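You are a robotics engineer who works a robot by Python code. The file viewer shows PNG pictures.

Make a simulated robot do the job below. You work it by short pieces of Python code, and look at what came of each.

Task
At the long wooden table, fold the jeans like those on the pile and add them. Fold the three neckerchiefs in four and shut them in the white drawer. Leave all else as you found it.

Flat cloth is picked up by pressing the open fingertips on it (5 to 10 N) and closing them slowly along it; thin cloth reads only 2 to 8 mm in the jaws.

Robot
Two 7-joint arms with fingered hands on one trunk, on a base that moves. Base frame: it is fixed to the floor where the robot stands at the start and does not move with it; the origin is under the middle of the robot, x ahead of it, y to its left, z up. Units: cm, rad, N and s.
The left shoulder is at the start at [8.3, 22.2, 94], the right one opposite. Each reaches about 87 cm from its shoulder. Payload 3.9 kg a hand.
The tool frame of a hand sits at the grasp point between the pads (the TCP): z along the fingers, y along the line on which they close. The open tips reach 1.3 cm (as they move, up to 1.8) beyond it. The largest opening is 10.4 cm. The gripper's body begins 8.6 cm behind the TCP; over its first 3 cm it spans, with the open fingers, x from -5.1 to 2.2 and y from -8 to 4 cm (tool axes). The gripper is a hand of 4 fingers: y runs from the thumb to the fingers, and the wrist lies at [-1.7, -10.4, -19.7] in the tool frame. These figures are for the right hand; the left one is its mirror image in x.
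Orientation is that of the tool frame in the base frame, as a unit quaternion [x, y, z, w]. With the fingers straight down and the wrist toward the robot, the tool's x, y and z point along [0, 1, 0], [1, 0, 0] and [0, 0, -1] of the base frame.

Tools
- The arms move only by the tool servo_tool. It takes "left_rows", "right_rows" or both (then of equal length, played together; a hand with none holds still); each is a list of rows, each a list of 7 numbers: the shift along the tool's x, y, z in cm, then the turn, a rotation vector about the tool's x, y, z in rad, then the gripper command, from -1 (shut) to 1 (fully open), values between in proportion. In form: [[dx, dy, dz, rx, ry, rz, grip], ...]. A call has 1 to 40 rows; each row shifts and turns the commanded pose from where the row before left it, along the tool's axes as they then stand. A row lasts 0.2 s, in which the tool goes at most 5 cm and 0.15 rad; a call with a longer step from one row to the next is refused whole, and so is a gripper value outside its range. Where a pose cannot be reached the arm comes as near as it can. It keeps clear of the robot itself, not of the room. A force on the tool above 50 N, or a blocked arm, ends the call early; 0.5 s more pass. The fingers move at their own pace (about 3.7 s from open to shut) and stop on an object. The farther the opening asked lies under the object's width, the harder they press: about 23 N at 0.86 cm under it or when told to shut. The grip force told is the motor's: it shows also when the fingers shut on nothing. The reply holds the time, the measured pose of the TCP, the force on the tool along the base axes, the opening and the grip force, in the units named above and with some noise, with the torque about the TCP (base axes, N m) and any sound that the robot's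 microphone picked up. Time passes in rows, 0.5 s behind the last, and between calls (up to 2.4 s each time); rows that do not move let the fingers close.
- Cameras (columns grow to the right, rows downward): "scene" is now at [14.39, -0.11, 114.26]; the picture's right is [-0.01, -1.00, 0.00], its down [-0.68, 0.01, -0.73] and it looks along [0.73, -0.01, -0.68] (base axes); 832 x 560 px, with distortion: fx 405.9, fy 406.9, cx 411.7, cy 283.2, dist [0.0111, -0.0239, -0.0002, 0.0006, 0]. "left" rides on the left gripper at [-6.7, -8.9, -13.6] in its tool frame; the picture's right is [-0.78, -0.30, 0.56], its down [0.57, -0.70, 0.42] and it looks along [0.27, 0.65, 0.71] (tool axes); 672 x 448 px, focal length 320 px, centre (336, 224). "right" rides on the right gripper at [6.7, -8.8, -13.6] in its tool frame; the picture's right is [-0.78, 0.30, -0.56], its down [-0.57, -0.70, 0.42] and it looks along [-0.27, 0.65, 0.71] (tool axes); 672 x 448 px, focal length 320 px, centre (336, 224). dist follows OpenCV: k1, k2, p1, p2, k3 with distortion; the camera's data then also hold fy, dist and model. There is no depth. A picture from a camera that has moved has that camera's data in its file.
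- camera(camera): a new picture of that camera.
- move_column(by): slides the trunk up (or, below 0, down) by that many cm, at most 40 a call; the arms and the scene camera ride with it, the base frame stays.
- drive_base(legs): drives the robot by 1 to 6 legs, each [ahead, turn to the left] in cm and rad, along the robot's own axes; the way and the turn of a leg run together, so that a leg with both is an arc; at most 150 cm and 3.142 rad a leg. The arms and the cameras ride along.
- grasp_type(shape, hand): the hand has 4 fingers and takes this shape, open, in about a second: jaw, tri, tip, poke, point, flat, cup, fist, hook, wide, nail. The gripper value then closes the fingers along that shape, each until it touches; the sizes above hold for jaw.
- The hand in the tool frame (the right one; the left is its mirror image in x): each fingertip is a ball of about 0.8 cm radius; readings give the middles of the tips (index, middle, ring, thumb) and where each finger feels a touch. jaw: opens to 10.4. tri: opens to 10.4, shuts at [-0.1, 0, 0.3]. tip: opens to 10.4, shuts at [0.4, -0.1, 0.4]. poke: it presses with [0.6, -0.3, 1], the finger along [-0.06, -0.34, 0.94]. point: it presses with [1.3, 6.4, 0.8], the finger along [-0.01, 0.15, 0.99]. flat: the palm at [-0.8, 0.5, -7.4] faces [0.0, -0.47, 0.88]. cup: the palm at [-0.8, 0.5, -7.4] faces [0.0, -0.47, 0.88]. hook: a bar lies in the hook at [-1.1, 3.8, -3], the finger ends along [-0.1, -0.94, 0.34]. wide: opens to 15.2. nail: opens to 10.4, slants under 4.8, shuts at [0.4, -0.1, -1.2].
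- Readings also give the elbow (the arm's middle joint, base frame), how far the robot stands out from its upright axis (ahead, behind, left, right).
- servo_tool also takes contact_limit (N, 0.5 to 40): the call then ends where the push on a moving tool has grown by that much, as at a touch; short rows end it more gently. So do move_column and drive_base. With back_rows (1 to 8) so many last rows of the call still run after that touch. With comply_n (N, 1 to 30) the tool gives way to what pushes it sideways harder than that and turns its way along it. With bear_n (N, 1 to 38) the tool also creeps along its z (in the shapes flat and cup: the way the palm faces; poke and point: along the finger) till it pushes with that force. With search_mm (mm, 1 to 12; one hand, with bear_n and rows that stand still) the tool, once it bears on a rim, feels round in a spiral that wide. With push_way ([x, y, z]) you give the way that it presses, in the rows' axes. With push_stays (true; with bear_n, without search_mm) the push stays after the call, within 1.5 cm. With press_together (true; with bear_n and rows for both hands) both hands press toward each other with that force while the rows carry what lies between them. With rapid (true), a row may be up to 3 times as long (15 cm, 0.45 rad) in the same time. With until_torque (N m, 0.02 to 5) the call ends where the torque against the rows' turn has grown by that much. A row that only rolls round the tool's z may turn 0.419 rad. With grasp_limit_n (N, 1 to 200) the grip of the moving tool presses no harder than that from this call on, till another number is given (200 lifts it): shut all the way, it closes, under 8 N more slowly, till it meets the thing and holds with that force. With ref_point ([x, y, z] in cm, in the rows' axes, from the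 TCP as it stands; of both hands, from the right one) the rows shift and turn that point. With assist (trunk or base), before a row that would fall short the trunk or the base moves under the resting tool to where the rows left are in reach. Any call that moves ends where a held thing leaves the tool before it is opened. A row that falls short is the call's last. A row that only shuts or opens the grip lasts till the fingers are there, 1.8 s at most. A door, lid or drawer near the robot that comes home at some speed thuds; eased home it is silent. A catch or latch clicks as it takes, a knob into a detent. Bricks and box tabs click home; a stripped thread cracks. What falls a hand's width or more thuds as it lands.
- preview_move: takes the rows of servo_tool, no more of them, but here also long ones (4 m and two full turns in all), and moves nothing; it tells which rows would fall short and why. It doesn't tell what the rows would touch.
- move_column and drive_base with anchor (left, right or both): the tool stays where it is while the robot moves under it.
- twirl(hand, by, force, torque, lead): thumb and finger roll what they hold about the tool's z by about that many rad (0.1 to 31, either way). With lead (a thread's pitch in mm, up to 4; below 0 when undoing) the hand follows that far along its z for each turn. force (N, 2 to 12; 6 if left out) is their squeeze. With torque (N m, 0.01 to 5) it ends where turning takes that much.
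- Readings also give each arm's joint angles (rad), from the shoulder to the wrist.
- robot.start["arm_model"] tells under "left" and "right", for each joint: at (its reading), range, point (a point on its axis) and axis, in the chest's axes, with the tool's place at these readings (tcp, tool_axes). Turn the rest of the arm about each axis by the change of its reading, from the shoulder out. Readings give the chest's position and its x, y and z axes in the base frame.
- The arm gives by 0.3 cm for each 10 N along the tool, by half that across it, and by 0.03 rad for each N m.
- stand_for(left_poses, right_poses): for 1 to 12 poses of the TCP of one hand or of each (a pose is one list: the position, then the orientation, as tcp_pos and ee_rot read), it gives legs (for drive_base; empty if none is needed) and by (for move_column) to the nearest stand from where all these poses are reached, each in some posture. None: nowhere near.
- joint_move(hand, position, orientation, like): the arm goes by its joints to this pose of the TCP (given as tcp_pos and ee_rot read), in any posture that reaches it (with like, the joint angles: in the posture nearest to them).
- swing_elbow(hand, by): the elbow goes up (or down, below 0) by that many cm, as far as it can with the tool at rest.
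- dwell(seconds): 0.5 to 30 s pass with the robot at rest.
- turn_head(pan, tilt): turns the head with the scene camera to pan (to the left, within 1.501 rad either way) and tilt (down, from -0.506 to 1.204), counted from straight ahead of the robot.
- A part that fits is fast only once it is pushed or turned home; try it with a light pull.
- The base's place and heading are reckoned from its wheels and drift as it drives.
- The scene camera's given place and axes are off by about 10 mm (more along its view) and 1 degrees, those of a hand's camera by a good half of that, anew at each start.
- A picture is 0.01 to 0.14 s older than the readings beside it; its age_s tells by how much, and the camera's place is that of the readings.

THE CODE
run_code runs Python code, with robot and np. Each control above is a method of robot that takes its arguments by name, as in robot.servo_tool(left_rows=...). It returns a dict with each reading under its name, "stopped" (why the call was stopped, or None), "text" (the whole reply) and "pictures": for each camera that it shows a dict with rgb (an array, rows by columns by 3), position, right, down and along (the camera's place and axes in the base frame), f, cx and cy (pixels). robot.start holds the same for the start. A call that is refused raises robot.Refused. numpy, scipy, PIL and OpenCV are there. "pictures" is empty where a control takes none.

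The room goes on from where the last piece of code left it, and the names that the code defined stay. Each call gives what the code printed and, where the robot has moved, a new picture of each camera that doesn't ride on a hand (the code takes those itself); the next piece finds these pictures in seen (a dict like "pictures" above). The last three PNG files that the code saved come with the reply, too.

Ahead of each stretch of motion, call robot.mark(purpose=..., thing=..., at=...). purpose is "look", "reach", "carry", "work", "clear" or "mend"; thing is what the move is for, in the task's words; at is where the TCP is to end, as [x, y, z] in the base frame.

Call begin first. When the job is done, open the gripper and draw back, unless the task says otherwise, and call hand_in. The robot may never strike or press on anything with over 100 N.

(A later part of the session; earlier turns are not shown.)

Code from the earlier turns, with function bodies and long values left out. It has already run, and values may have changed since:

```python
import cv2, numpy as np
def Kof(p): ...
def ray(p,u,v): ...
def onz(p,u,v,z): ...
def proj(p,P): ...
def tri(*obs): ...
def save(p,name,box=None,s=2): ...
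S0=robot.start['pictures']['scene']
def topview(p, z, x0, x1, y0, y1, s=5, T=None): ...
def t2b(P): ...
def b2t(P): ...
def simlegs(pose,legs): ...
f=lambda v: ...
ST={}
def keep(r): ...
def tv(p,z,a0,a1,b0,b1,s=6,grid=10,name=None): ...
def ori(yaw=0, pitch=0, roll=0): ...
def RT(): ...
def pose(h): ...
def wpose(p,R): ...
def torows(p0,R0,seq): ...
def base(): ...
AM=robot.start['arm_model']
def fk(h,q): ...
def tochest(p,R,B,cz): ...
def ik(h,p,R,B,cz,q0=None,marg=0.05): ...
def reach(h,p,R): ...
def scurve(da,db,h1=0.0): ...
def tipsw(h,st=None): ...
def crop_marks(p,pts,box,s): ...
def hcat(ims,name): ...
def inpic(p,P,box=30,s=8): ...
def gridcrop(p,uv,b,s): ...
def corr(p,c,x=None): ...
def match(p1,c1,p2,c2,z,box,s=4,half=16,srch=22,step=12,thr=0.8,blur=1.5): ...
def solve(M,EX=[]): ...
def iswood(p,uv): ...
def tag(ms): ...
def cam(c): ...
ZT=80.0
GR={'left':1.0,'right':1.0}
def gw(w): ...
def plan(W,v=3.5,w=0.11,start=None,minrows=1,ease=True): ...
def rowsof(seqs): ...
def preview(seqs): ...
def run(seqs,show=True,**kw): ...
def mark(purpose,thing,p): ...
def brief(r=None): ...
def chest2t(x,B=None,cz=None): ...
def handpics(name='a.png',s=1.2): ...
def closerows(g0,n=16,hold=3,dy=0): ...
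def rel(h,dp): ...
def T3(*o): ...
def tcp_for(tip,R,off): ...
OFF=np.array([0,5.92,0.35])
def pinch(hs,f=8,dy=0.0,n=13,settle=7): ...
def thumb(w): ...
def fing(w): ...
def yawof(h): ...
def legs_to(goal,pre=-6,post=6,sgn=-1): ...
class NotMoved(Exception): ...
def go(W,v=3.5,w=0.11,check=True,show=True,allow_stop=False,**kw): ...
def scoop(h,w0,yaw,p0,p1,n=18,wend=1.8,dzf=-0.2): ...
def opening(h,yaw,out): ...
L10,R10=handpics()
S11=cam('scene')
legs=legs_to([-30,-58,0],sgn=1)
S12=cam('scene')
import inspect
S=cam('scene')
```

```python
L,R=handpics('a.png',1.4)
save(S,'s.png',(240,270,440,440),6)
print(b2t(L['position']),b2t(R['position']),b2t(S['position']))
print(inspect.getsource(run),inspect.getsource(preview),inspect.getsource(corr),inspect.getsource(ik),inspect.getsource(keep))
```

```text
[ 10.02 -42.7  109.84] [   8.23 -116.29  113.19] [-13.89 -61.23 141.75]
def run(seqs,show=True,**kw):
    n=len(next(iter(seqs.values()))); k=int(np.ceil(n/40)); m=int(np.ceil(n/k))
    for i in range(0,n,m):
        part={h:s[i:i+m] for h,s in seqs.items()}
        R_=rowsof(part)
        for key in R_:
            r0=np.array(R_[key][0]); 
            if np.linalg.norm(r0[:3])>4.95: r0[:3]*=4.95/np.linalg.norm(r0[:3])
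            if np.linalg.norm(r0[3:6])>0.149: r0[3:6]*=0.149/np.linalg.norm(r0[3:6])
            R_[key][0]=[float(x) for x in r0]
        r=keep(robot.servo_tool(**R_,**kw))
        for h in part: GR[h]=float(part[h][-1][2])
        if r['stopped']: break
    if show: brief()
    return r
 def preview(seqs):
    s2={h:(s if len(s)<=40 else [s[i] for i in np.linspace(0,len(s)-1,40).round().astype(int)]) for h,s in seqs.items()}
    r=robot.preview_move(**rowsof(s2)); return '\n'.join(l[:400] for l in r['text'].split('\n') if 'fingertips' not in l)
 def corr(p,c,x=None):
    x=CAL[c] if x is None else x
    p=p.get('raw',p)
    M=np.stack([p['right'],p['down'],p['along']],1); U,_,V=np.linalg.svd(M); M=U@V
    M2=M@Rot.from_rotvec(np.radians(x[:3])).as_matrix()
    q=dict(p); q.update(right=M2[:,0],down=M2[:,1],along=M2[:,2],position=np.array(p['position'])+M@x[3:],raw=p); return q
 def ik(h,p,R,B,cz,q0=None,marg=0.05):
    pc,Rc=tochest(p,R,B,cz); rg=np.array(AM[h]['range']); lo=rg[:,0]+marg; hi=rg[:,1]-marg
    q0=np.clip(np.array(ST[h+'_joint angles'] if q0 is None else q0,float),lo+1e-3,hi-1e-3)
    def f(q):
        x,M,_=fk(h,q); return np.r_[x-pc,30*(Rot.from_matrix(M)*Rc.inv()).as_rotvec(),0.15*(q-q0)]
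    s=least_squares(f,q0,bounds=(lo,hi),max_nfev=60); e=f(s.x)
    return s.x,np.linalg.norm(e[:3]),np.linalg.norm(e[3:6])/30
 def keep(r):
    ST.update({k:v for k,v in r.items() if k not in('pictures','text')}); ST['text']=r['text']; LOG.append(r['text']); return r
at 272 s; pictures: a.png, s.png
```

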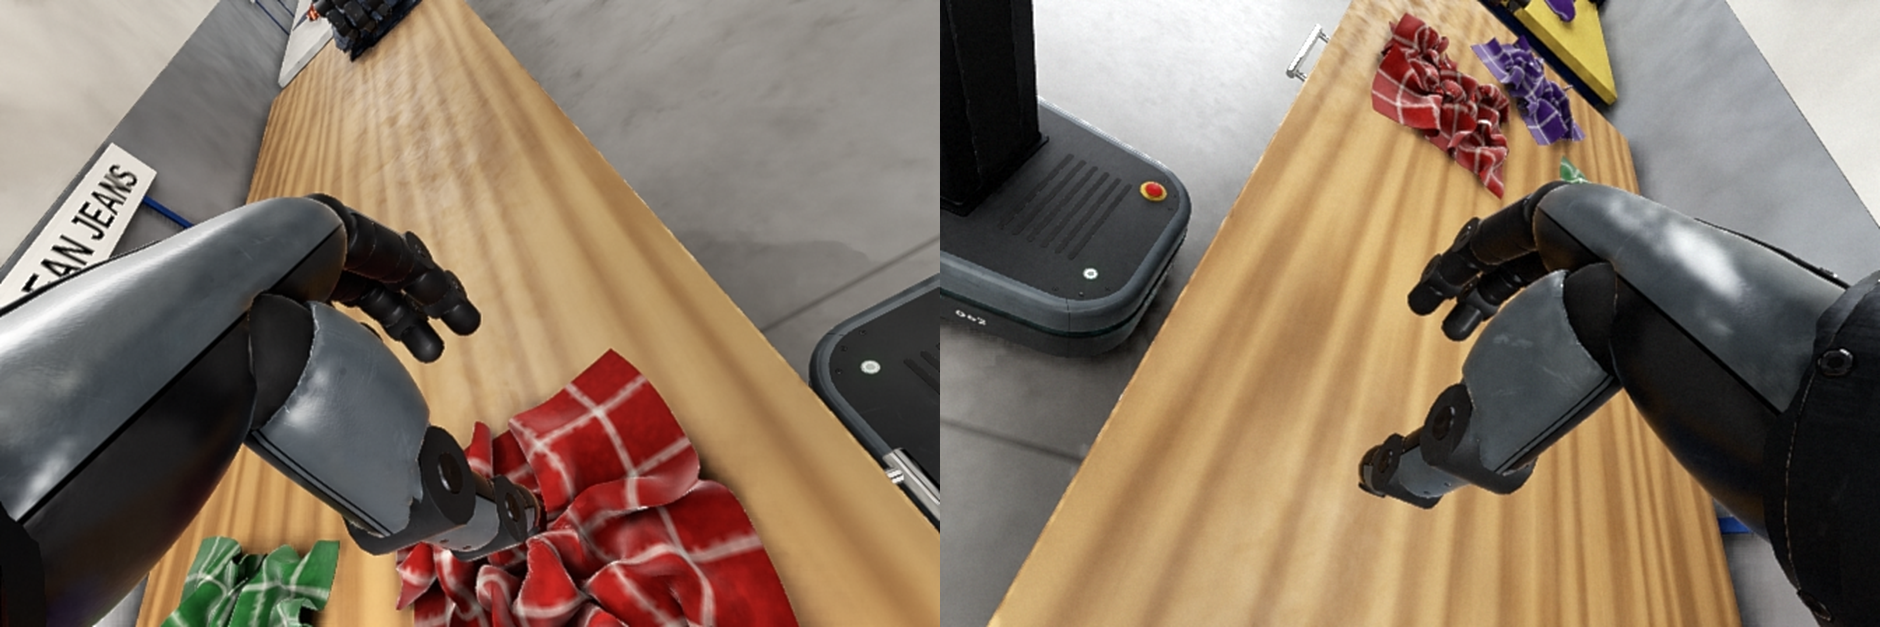

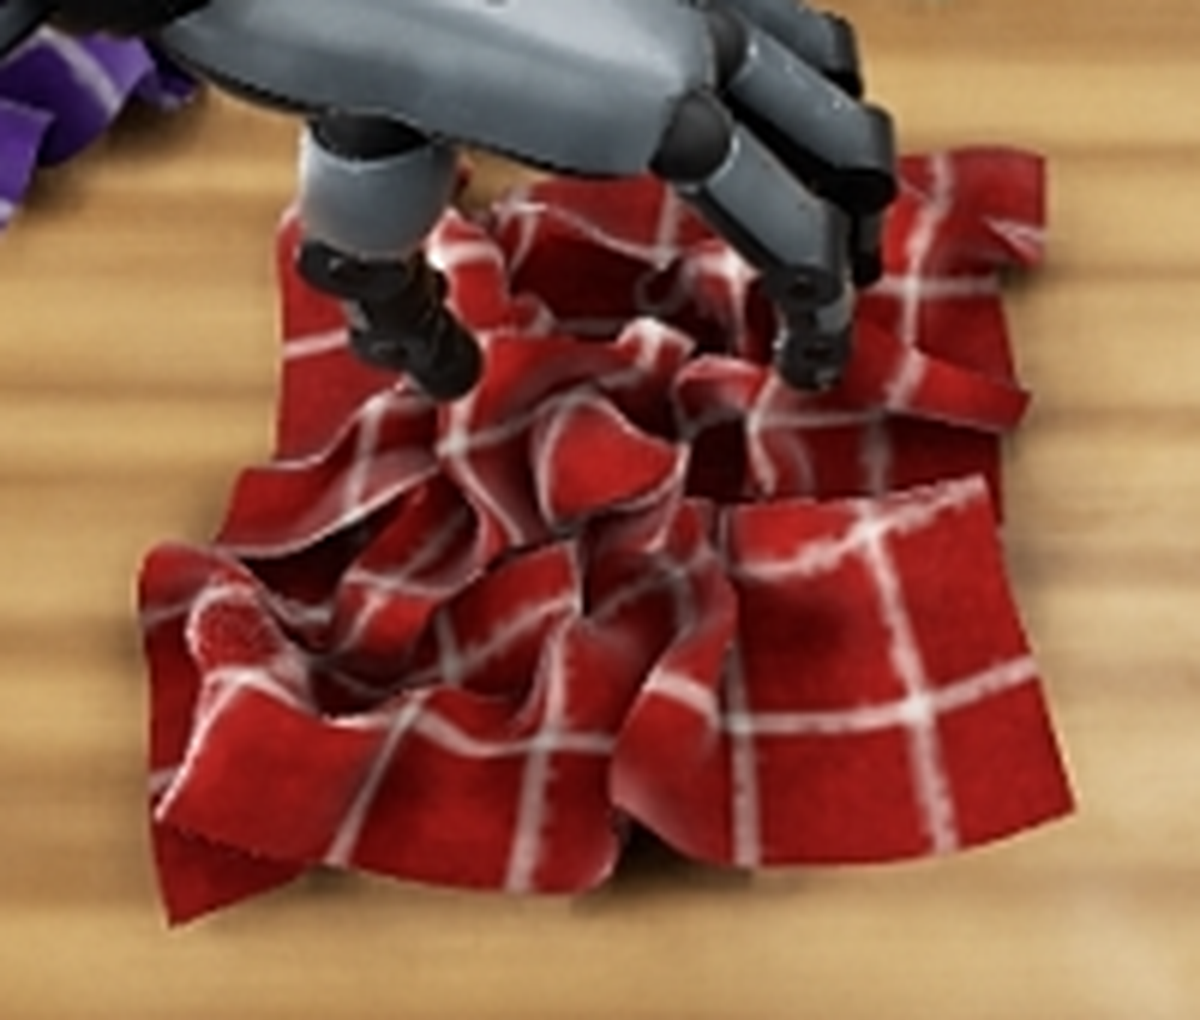

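```python
pics={k:v for k,v in globals().items() if isinstance(v,dict) and 'rgb' in v}
for k,v in pics.items():
    try:
        u=proj(v,t2b(np.array([25,-45,82.])))
        print(k,v['rgb'].shape,b2t(v['position']).round(),np.round(u))
    except Exception as e: print(k,e)
save(R,'r.png',(290,0,490,160),6)
B=base();cz=ST['chest position'][2]
for h,p,y in [('left',(12,-39,81),0),('left',(12,-39,81),-45),('right',(14,-61,81),0),('right',(14,-61,81),45),('right',(14,-61,81),20)]:
    print(h,p,y,[np.round(x,2) for x in ik(h,np.array(p,float),ori(y),B,cz)])
print(AM['left']['range'])
```

```text
p (560, 832, 3) [ -21. -145.  142.] [[-10000. -10000.]]
S0 (560, 832, 3) [-43. -17. 114.] [[398. 139.]]
L0 (448, 672, 3) [-11. -16. 100.] [[382. -36.]]
R0 (448, 672, 3) [-22. -48. 101.] [[202. -91.]]
S1 (560, 832, 3) [-48. -23. 117.] [[-10. 365.]]
S2 (560, 832, 3) [ -18. -138.  142.] [[-75. 356.]]
L2 (448, 672, 3) [  10. -124.  100.] [[-77. 526.]]
S3 (560, 832, 3) [ -21. -145.  142.] [[-10000. -10000.]]
S4 (560, 832, 3) [ -21. -138.  139.] [[-91. 153.]]
L (448, 672, 3) [ 10. -43. 110.] [[384. 481.]]
R (448, 672, 3) [   8. -116.  113.] [[375.  64.]]
S5 (560, 832, 3) [   5. -124.  141.] [[-95. 429.]]
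L5 (448, 672, 3) [  33. -110.  100.] [[-10000. -10000.]]
R5 (448, 672, 3) [  37. -144.  101.] [[-10000. -10000.]]
C5 (560, 832, 3) [   4. -126.  142.] [[-98. 434.]]
C2 (560, 832, 3) [ -19. -139.  142.] [[-81. 361.]]
C4 (560, 832, 3) [ -22. -140.  139.] [[-100.  159.]]
C3 (560, 832, 3) [ -23. -146.  142.] [[-10000. -10000.]]
L6 (448, 672, 3) [ 48. -86.  98.] [[-10000. -10000.]]
R6 (448, 672, 3) [  49. -160.   99.] [[-10000. -10000.]]
L7 (448, 672, 3) [ 47. -86.  95.] [[-10000. -10000.]]
R7 (448, 672, 3) [  48. -160.   95.] [[-10000. -10000.]]
S7 (560, 832, 3) [   4. -126.  142.] [[-97. 433.]]
L8 (448, 672, 3) [ -8. -77. 107.] [[-10000. -10000.]]
R8 (448, 672, 3) [  -6. -152.  112.] [[ 204. -172.]]
S8 (560, 832, 3) [ -12. -126.  142.] [[-45. 349.]]
S9 (560, 832, 3) [ -29. -126.  142.] [[ 10. 278.]]
R9 (448, 672, 3) [   7. -178.   95.] [[458. -17.]]
L10 (448, 672, 3) [  11. -151.  110.] [[-10000. -10000.]]
R10 (448, 672, 3) [   9. -225.  113.] [[396. -67.]]
S10 (560, 832, 3) [ -13. -126.  142.] [[-42. 347.]]
S11 (560, 832, 3) [ -13. -169.  142.] [[-10000. -10000.]]
S12 (560, 832, 3) [-14. -61. 142.] [[320. 340.]]
L12 (448, 672, 3) [ 10. -43. 110.] [[384. 481.]]
R12 (448, 672, 3) [   8. -116.  113.] [[375.  64.]]
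S (560, 832, 3) [-14. -61. 142.] [[320. 340.]]
left (12, -39, 81) 0 [array([-0.29,  0.9 , -0.62,  2.34, -0.05, -1.09,  0.98]), np.float64(0.01), np.float64(0.0)]
left (12, -39, 81) -45 [array([-0.18,  1.22, -0.54,  2.33,  0.75, -0.7 ,  0.09]), np.float64(0.0), np.float64(0.0)]
right (14, -61, 81) 0 [array([-0.12,  0.17, -0.9 ,  2.02, -0.48, -1.4 ,  0.88]), np.float64(0.0), np.float64(0.0)]
right (14, -61, 81) 45 [array([-0.14,  0.21, -0.69,  2.14,  0.12, -1.25, -0.06]), np.float64(0.0), np.float64(0.0)]
right (14, -61, 81) 20 [array([-0.21,  0.13, -0.79,  2.09, -0.29, -1.25,  0.4 ]), np.float64(0.0), np.float64(0.0)]
[[-1.15192, 2.96706], [-0.40143, 2.56563], [-2.56563, 2.56563], [0.03491, 2.51327], [-2.86234, 2.86234], [-2.00713, 2.00713], [-3.00197, 3.00197]]
at 272 s; pictures: r.png
```

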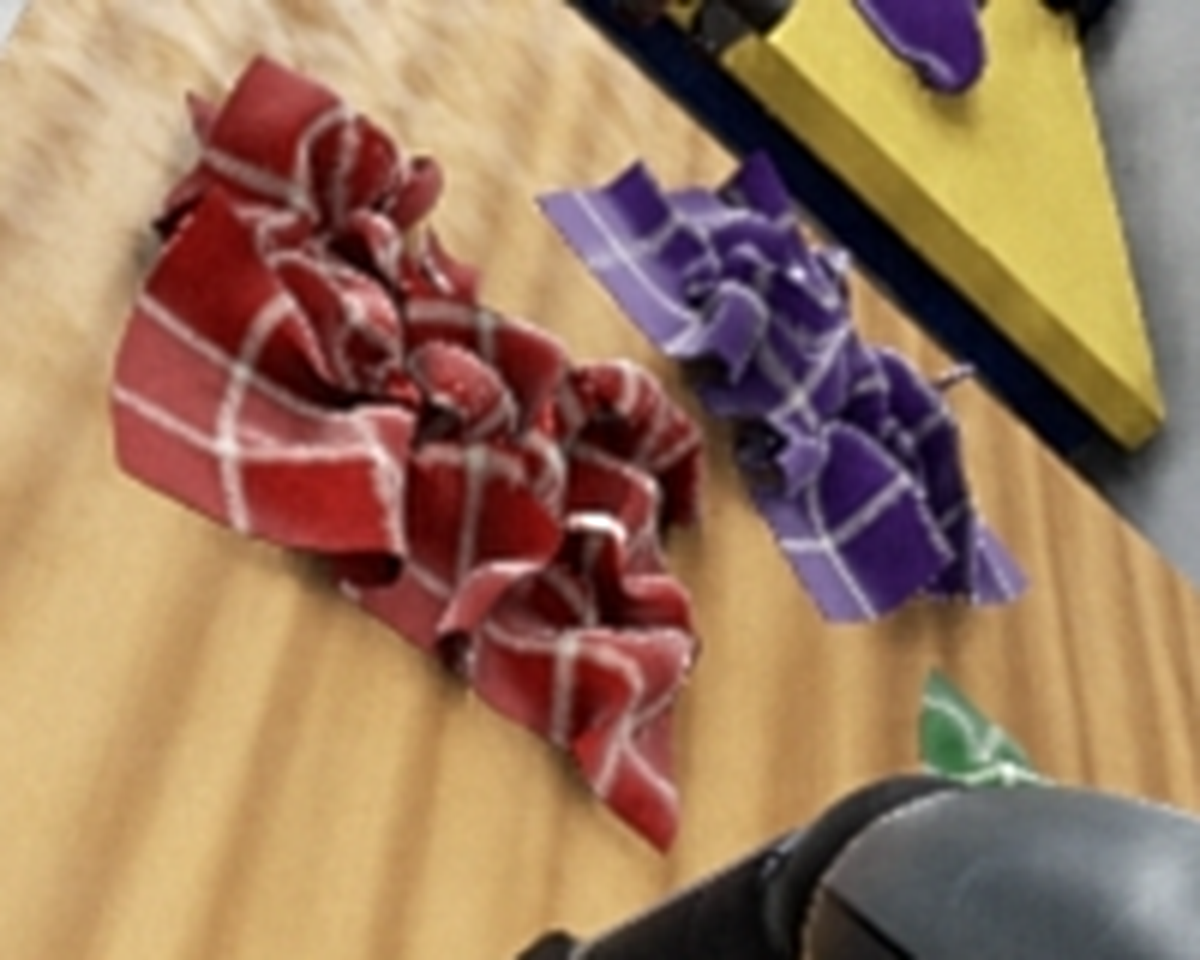

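```python
def zs(box,s): return lambda u,v:(box[0]+(u+.5)/s-.5,box[1]+(v+.5)/s-.5)
fs=zs((240,270),6); fr=zs((290,0),6)
print('NL tip',T3((S,*fs(170,925)),(R,*fr(190,95))))
print('NL fold',T3((S,*fs(160,815)),(R,*fr(260,58))))
print('NR',T3((S,*fs(1075,808)),(R,*fr(120,468)),(L,611/1.4,349/1.4)))
print('NR2',T3((S,*fs(1075,808)),(L,611/1.4,349/1.4)))
print('FR',T3((S,*fs(1045,157)),(R,*fr(668,852))))
save(S0,'s.png',(300,70,480,190),7)
```

```text
NL tip (array([ 10.71, -38.68,  80.11]), [0.24, 0.24])
NL fold (array([ 12.27, -38.83,  82.85]), [0.41, 0.41])
NR (array([ 13.65, -62.06,  80.31]), [0.29, 0.28, 0.0])
NR2 (array([ 13.72, -61.96,  80.58]), [0.12, 0.12])
FR (array([ 35.77, -61.32,  80.34]), [0.3, 0.3])
at 272 s; pictures: s.png
```

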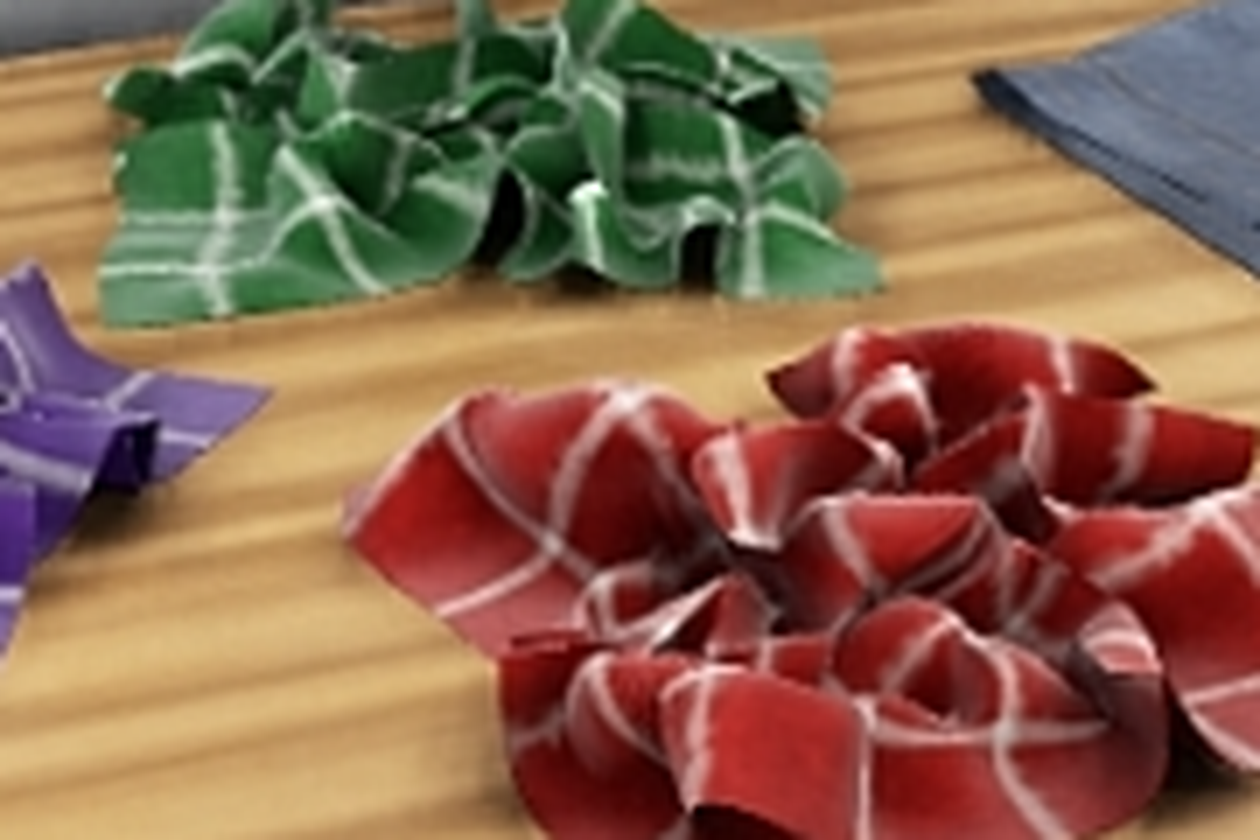

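```python
RR=ori(15); RL=ori(-10)
mark('reach','red neckerchief',(16.4,-59,86))
W={'left':[((16,-42,95),ori(-50),gw(5)),((14,-37,92),RL,gw(3.4))],
   'right':[((17,-75,94),ori(40),gw(5)),((16.2,-59.3,86.5),RR,gw(3.4))]}
print(preview(plan(W)))
go(W)
L,R=handpics('a.png',1.4); S=cam('scene'); save(S,'s.png',(220,270,520,480),4)
print(b2t(tipsw('right')))
```

```text
every row is in reach
t 276.6 stopped None base [-26.95 -60.41   0.02] cz 121.37
  left [ 13.9  -36.98  92.07] F [-0.2  0.1  0.3] w 3.5 gf 0.1 elb [-26. -34.  93.] q [-0.26  0.18 -0.18  2.51  0.13 -1.58  0.04]
  right [ 16.14 -59.31  86.51] F [ 0.1  0.1 -0.1] w 3.45 gf 0.1 elb [ -8. -94.  97.] q [ 0.35  0.54 -1.07  2.19  0.01 -1.49  1.04]
  > left joints allow a turn about the tool's z of: [4.189, -1.047]
  > right joints allow a turn about the tool's z of: [1.047, -4.538]
  > stops so far: 1
[[ 18.28 -57.87  86.07]
 [ 18.88 -59.76  86.11]
 [ 19.43 -61.75  86.54]
 [ 13.73 -59.9   86.19]]
at 277 s; pictures: scene, a.png, s.png
```

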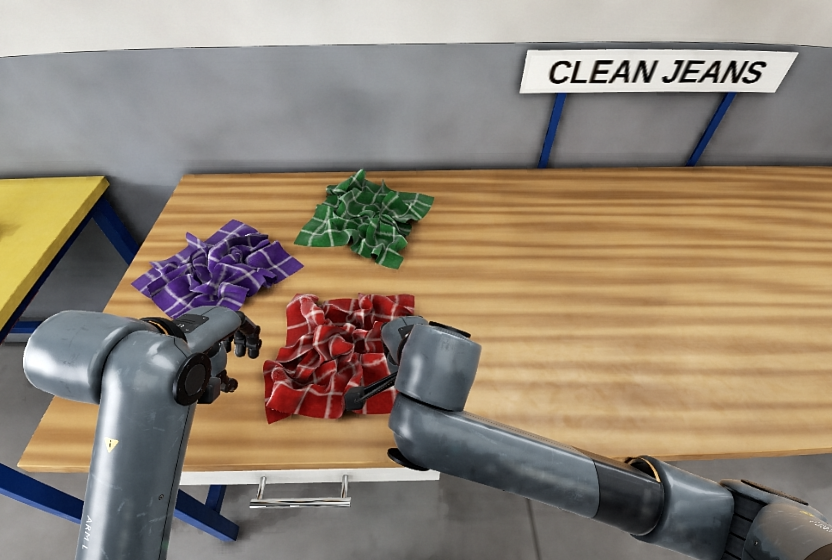

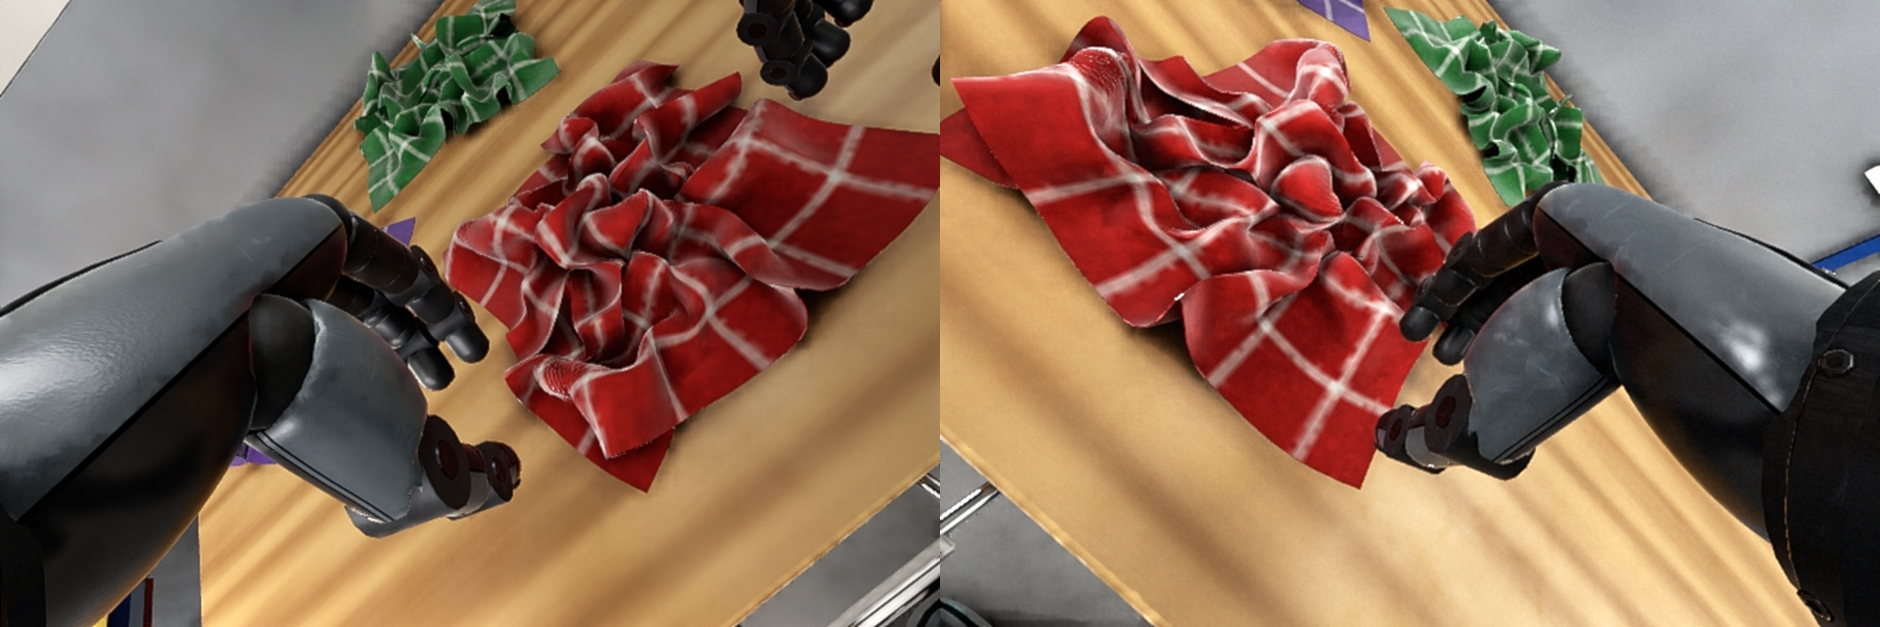

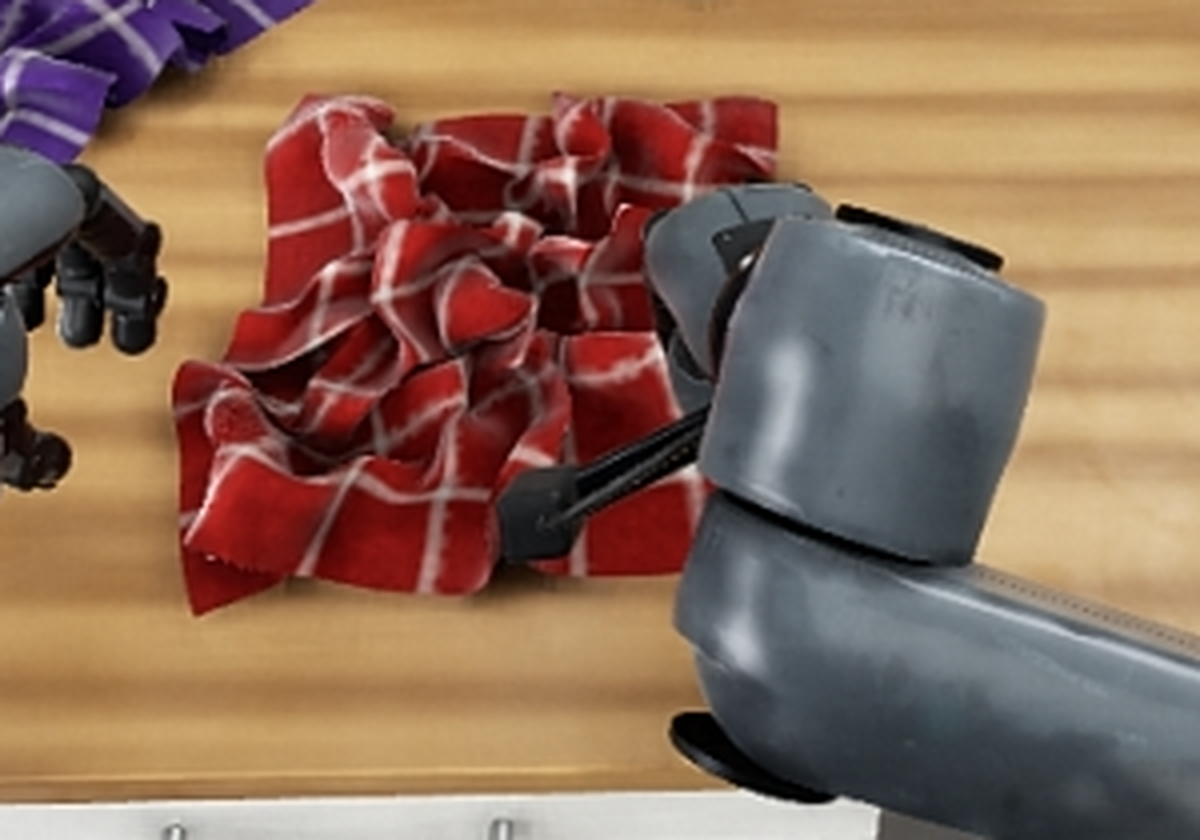

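```python
SP=S
def oz(p,u,v,z): return b2t(onz(p,u,v,z))
f=lambda u,v:((u-940)/1.4,v/1.4)
for nm,uv in dict(corner=(1362,490),near1=(1298,459),near2=(1213,387),cross=(1338,391),right1=(1385,411)).items():
    print(nm,oz(R,*f(*uv),80.4))
print('cross',T3((R,*f(1338,391)),(L,837/1.4,178/1.4)))
print('cross2',T3((R,*f(1387,314)),(L,748/1.4,141/1.4)))
print('near2',T3((R,*f(1213,387)),(L,851/1.4,282/1.4)))
print('NLtip',oz(L,647/1.4,492/1.4,80.0),T3((L,647/1.4,492/1.4),(S,*zs((220,270),4)(195,615))))
```

```text
corner [ 13.75 -61.9   80.4 ]
near1 [ 12.59 -58.57  80.4 ]
near2 [ 12.13 -53.64  80.4 ]
cross [ 16.48 -57.79  80.4 ]
right1 [ 17.72 -60.39  80.4 ]
cross (array([ 17.01, -57.9 ,  79.89]), [0.2, 0.2])
cross2 (array([ 21.36, -56.72,  82.03]), [0.23, 0.23])
near2 (array([ 12.71, -53.54,  79.16]), [0.12, 0.12])
NLtip [ 11.17 -38.67  80.  ] (array([ 11.15, -38.62,  79.85]), [0.07, 0.07])
at 277 s; pictures: none, as the robot has not moved
```

```python
RR=ori(20)
mark('reach','red neckerchief',(16.1,-58.6,81.3))
go({'right':[((16.1,-58.6,82.2),RR,None)]},v=2,show=False)
pinch(['right'],f=7,dy=-1.2,n=10,settle=6)
print(b2t(tipsw('right')))
L,R=handpics('a.png',1.4)
```

```text
t 281.8 stopped None base [-26.95 -60.41   0.02] cz 121.38
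  left [ 13.89 -36.99  92.06] F [ 0.4 -0.2  0.1] w 3.5 gf 0.1 elb [-25. -33.  93.] q [-0.26  0.18 -0.18  2.51  0.14 -1.58  0.04]
  right [ 15.09 -58.86  80.92] F [1.9 0.7 7.4] w 0.95 gf 23.2 elb [-10. -95.  97.] q [ 0.28  0.57 -1.13  2.09 -0.07 -1.28  1.02]
  > left_mean force: [0.27, 0.0, 0.17]
  > right_mean force: [1.48, 1.29, 7.32]
  > right joints allow a turn about the tool's z of: [1.222, -4.363]
  > stops so far: 1
[[ 15.99 -57.66  80.53]
 [ 16.59 -59.53  80.57]
 [ 16.76 -61.45  80.88]
 [ 14.73 -58.79  80.97]]
at 282 s; pictures: scene, a.png
```

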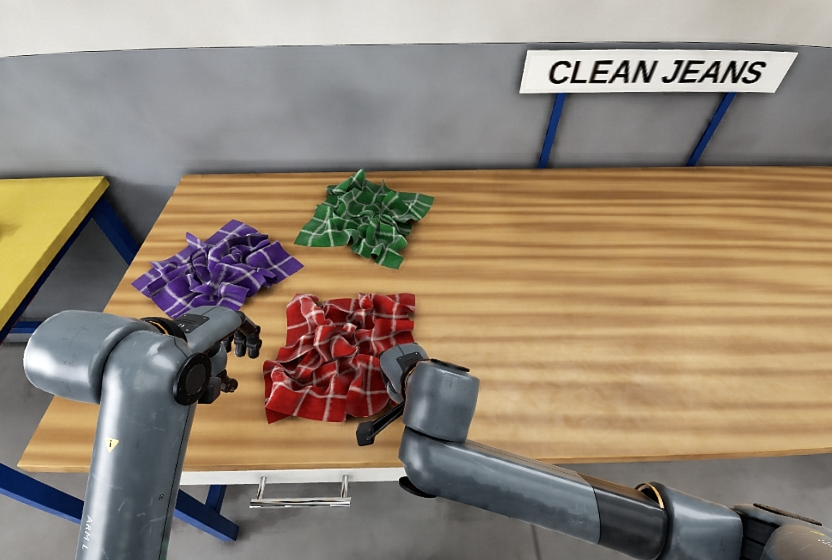

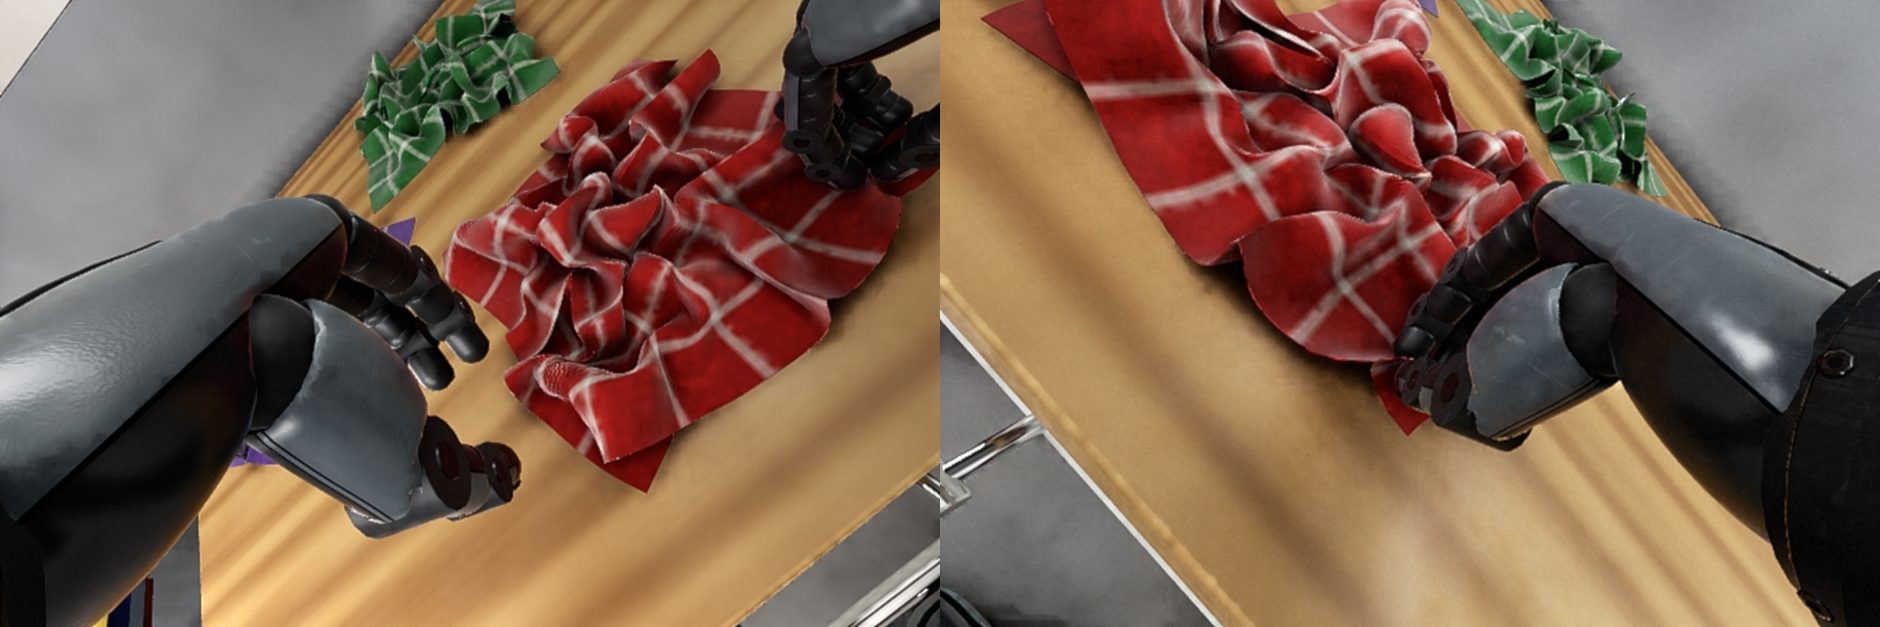

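```python
mark('work','red neckerchief',(15,-80,89))
go({'right':[((15,-62,85),ori(18),None),((15,-80,89),ori(10),None)]},v=[1.5,2.5])
L,R=handpics('a.png',1.4); S=cam('scene'); tv(S,81,0,60,-100,-20,12,10,'t.png')
```

```text
t 284.6 stopped None base [-26.95 -60.41   0.02] cz 121.41
  left [ 13.94 -37.    92.04] F [ 0.2 -0.2  0.1] w 3.5 gf 0.0 elb [-25. -33.  93.] q [-0.26  0.18 -0.18  2.51  0.14 -1.58  0.04]
  right [ 14.85 -80.1   88.58] F [-0.2  0.1 -0.3] w 0.3 gf 22.8 elb [ -20. -108.  108.] q [-0.14  1.15 -0.53  2.5   0.29 -1.14  0.95]
  > right joints allow a turn about the tool's z of: [1.047, -4.363]
  > stops so far: 1
at 286 s; pictures: scene, a.png, t.png
```

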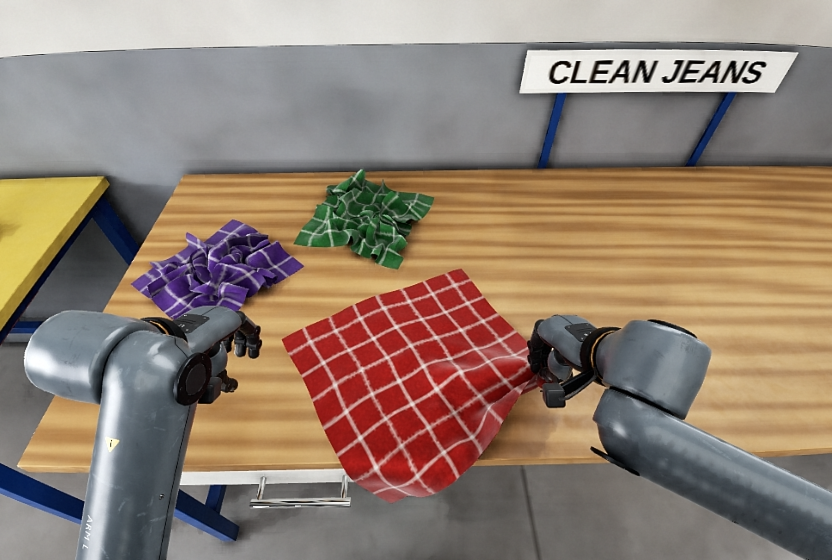

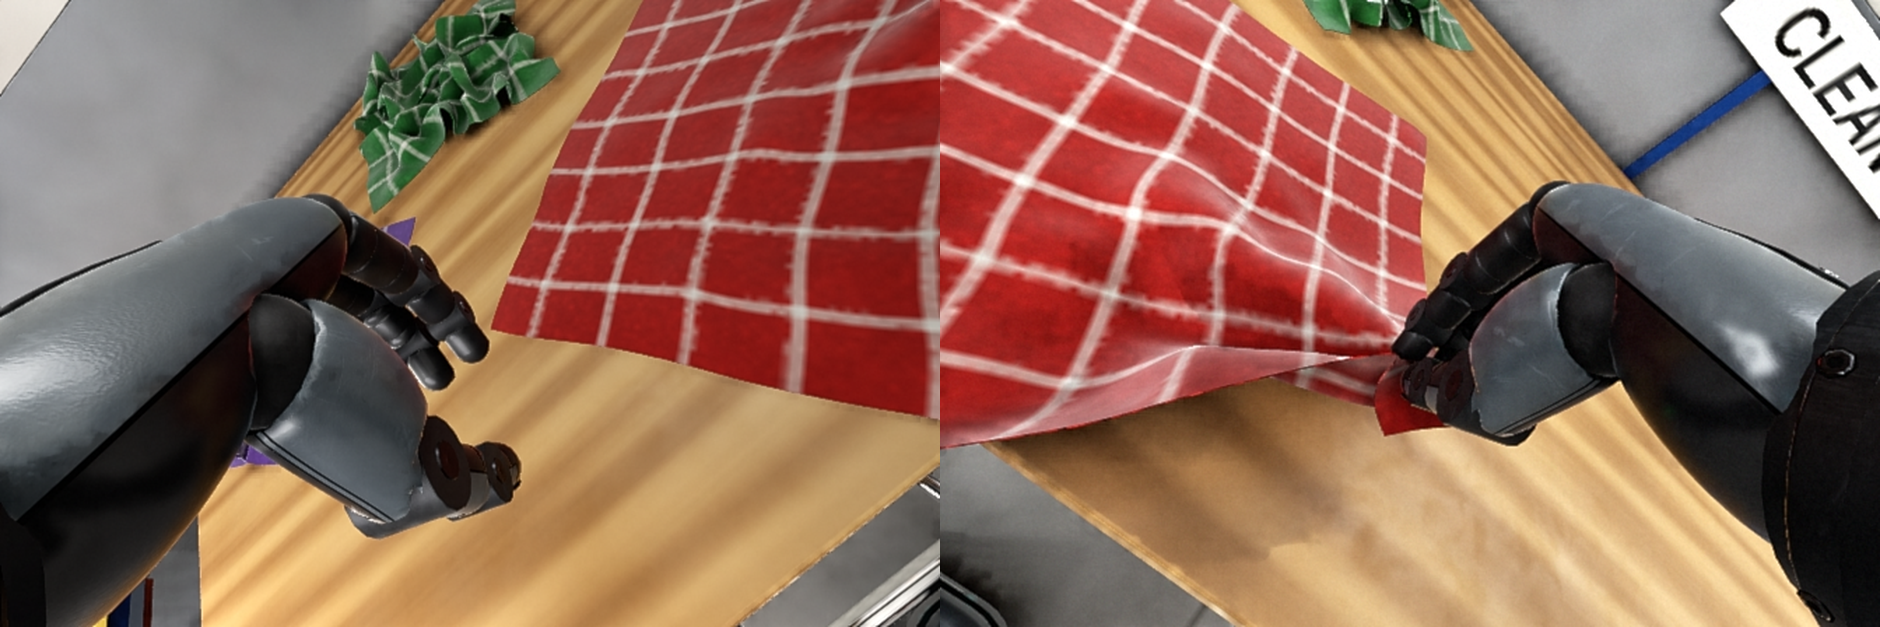

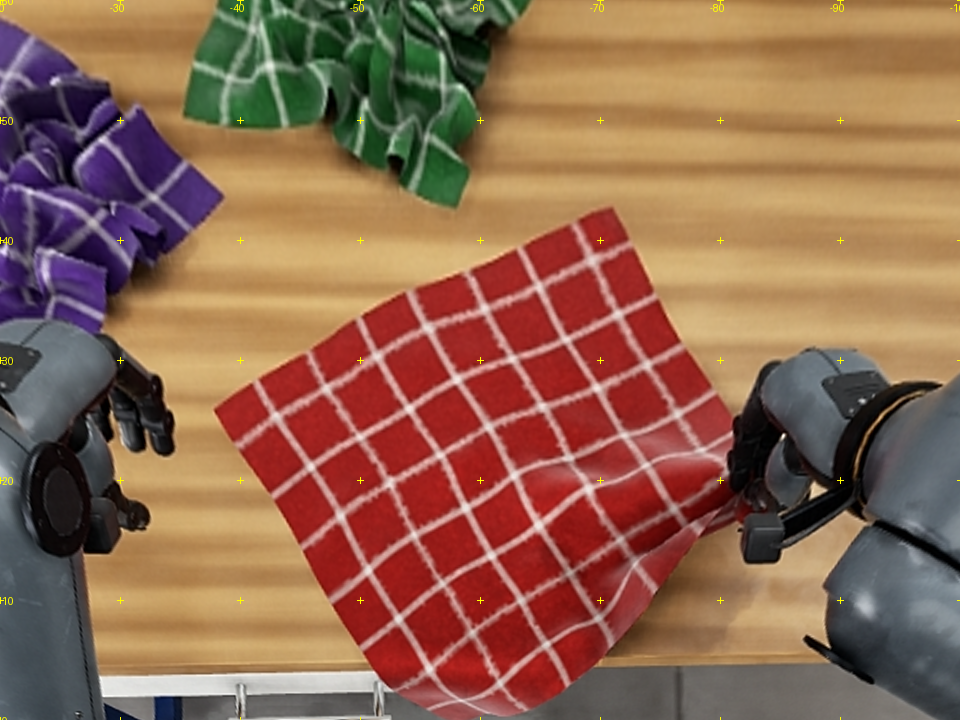

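```python
def refine(p,uv,k=4):
    return uv
for nm,uv in dict(FL=(282.5,340),FR=(463,268.5)).items(): print(nm,oz(S,*uv,80.1))
print('FL',T3((S,282.5,340),(L,492/1.4,328/1.4)))
print('FR',T3((S,463,268.5),(R,*f(1426,136))))
def dirv(d): return np.array([np.cos(np.radians(d)),np.sin(np.radians(d)),0])
C=np.array([43.3,-71.1,0]); yl=-63
tcp=C-dirv(yl)*(0.9+2.5)-dirv(yl+90)*2.4
print(tcp)
mark('reach','red neckerchief',tcp+[0,0,81])
go({'left':[((28,-52,92),ori(-40),None),(tcp+[0,0,86],ori(yl),None)]})
L,R=handpics('a.png',1.4)
```

```text
FL [ 26.24 -37.7   80.1 ]
FR [ 43.53 -71.56  80.1 ]
FL (array([ 26.22, -37.67,  80.36]), [0.16, 0.16])
FR (array([ 43.24, -71.21,  80.05]), [0.42, 0.42])
[ 39.62 -69.16   0.  ]
t 288.9 stopped None base [-26.95 -60.41   0.02] cz 121.38
  left [ 39.67 -69.09  86.  ] F [-0.1 -0.2  0.2] w 3.5 gf 0.0 elb [  6. -41. 107.] q [ 1.    0.09 -0.74  0.95  0.98 -1.02 -0.39]
  right [ 14.89 -80.06  88.59] F [-0.  -0.1 -0.3] w 0.3 gf 23.5 elb [ -20. -108.  108.] q [-0.14  1.15 -0.53  2.5   0.29 -1.14  0.95]
  > left joints allow a turn about the tool's z of: [0.349, -1.571]
  > stops so far: 1
at 289 s; pictures: scene, a.png
```

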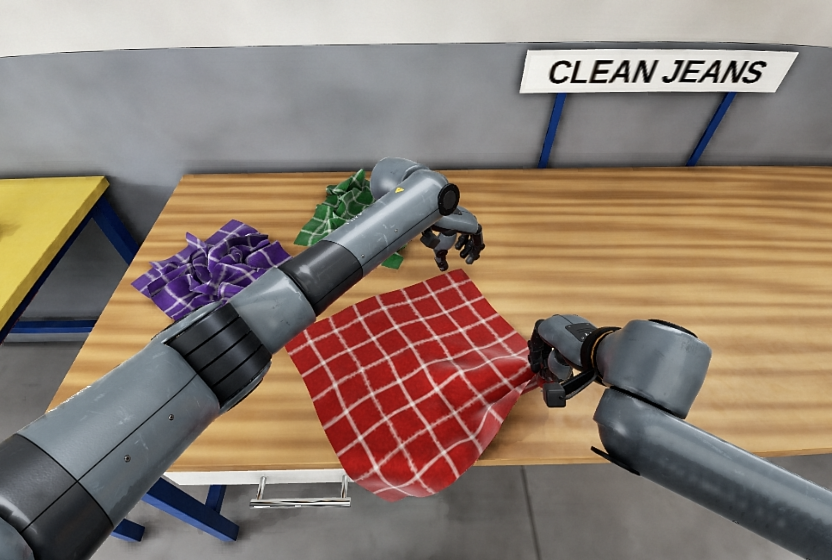

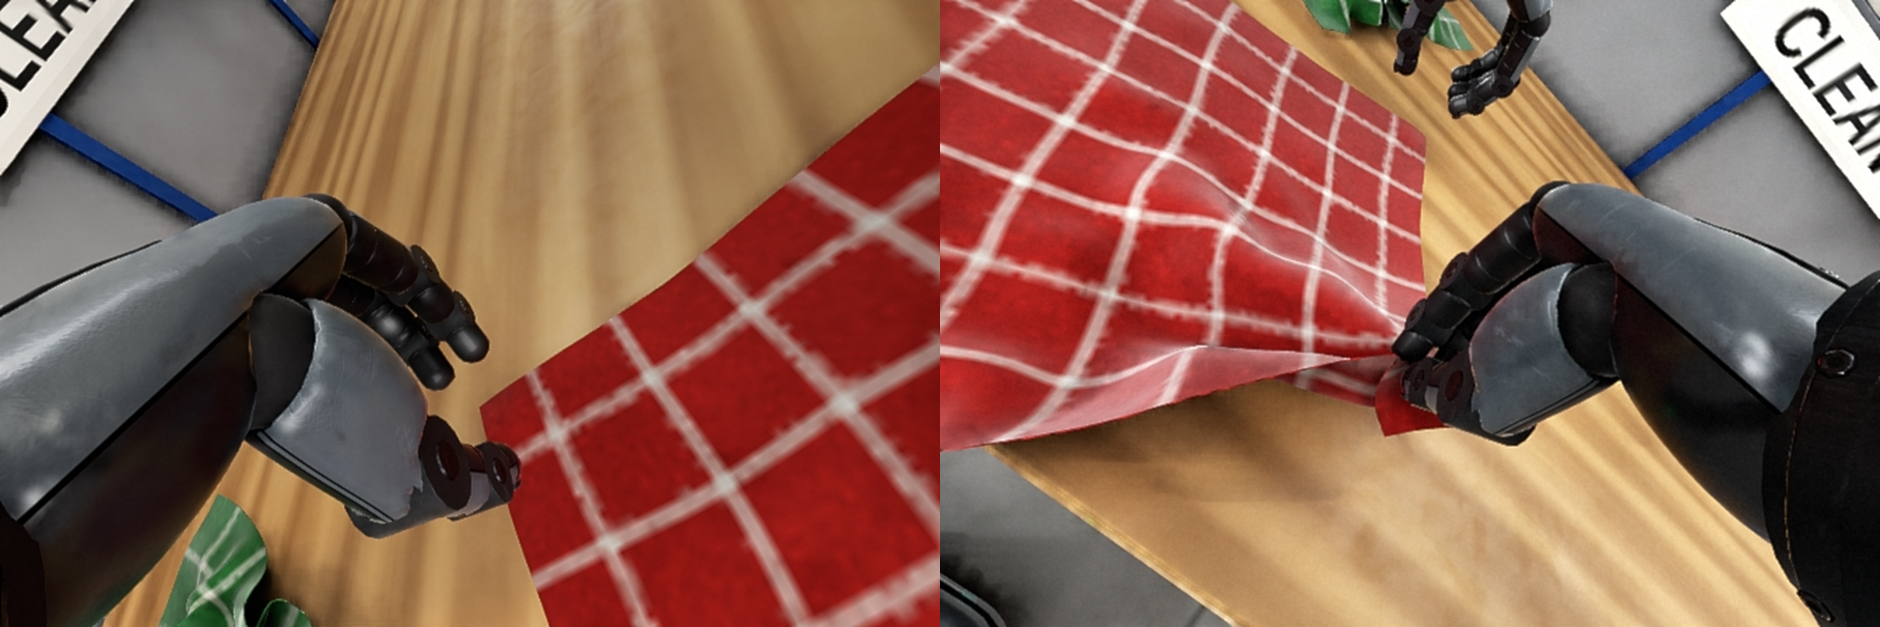

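```python
g=lambda u,v:(u/1.4,v/1.4)
C=oz(L,*g(480,408),79.9); E1=oz(L,*g(700,252),79.9); E2=oz(L,*g(549,625),79.9)
print(C,E1,E2, np.degrees(np.arctan2(*(E1-C)[[1,0]])),np.degrees(np.arctan2(*(E2-C)[[1,0]])))
C[2]=0
tcp=C-dirv(yl)*(0.8+2.5)-dirv(yl+90)*2.4; print(tcp)
go({'left':[(tcp+[0,0,81.8],ori(yl),None)]},v=2,show=False)
pinch(['left'],f=7,dy=0,n=10,settle=6)
mark('work','red neckerchief',rel('left',[0,0,3]))
go({'left':[(rel('left',[0,0,3]),None,None)]},v=1.2)
L,R=handpics('a.png',1.4)
```

```text
[ 43.51 -71.27  79.9 ] [ 31.77 -77.71  79.9 ] [ 39.39 -62.1   79.9 ] -151.2274876984457 114.17786188229353
[ 39.87 -69.42   0.  ]
t 293.4 stopped stopped in row 12 (left hand): the held thing left the tool; the commanded pose is now the measured one base [-26.95 -60.41   0.02] cz 121.37
  left [ 39.95 -69.67  80.89] F [ 0.2 -0.5  2.1] w 1.1 gf 13.5 elb [  6. -44. 108.] q [ 1.04 -0.   -0.75  0.7   1.04 -0.89 -0.55]
  right [ 14.89 -80.1   88.57] F [-0.1  0.2 -0.3] w 0.3 gf 22.9 elb [ -20. -108.  108.] q [-0.14  1.15 -0.53  2.5   0.29 -1.14  0.95]
  > left joints allow a turn about the tool's z of: [0.0, -1.396]
  > stops so far: 1
  > stopped in row 12 (left hand): the held thing left the tool; the commanded pose is now the measured one
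t 294.9 stopped None base [-26.95 -60.41   0.02] cz 121.37
  left [ 39.94 -69.58  83.73] F [ 0.3  0.1 -0.2] w 0.0 gf 3.2 elb [  6. -43. 108.] q [ 1.02  0.04 -0.74  0.83  1.   -0.96 -0.47]
  right [ 14.91 -80.11  88.56] F [-0.1  0.2 -0.3] w 0.3 gf 23.0 elb [ -20. -108.  108.] q [-0.14  1.15 -0.53  2.5   0.29 -1.14  0.95]
  > left joints allow a turn about the tool's z of: [0.175, -1.396]
  > stops so far: 1
at 295 s; pictures: scene, a.png
```

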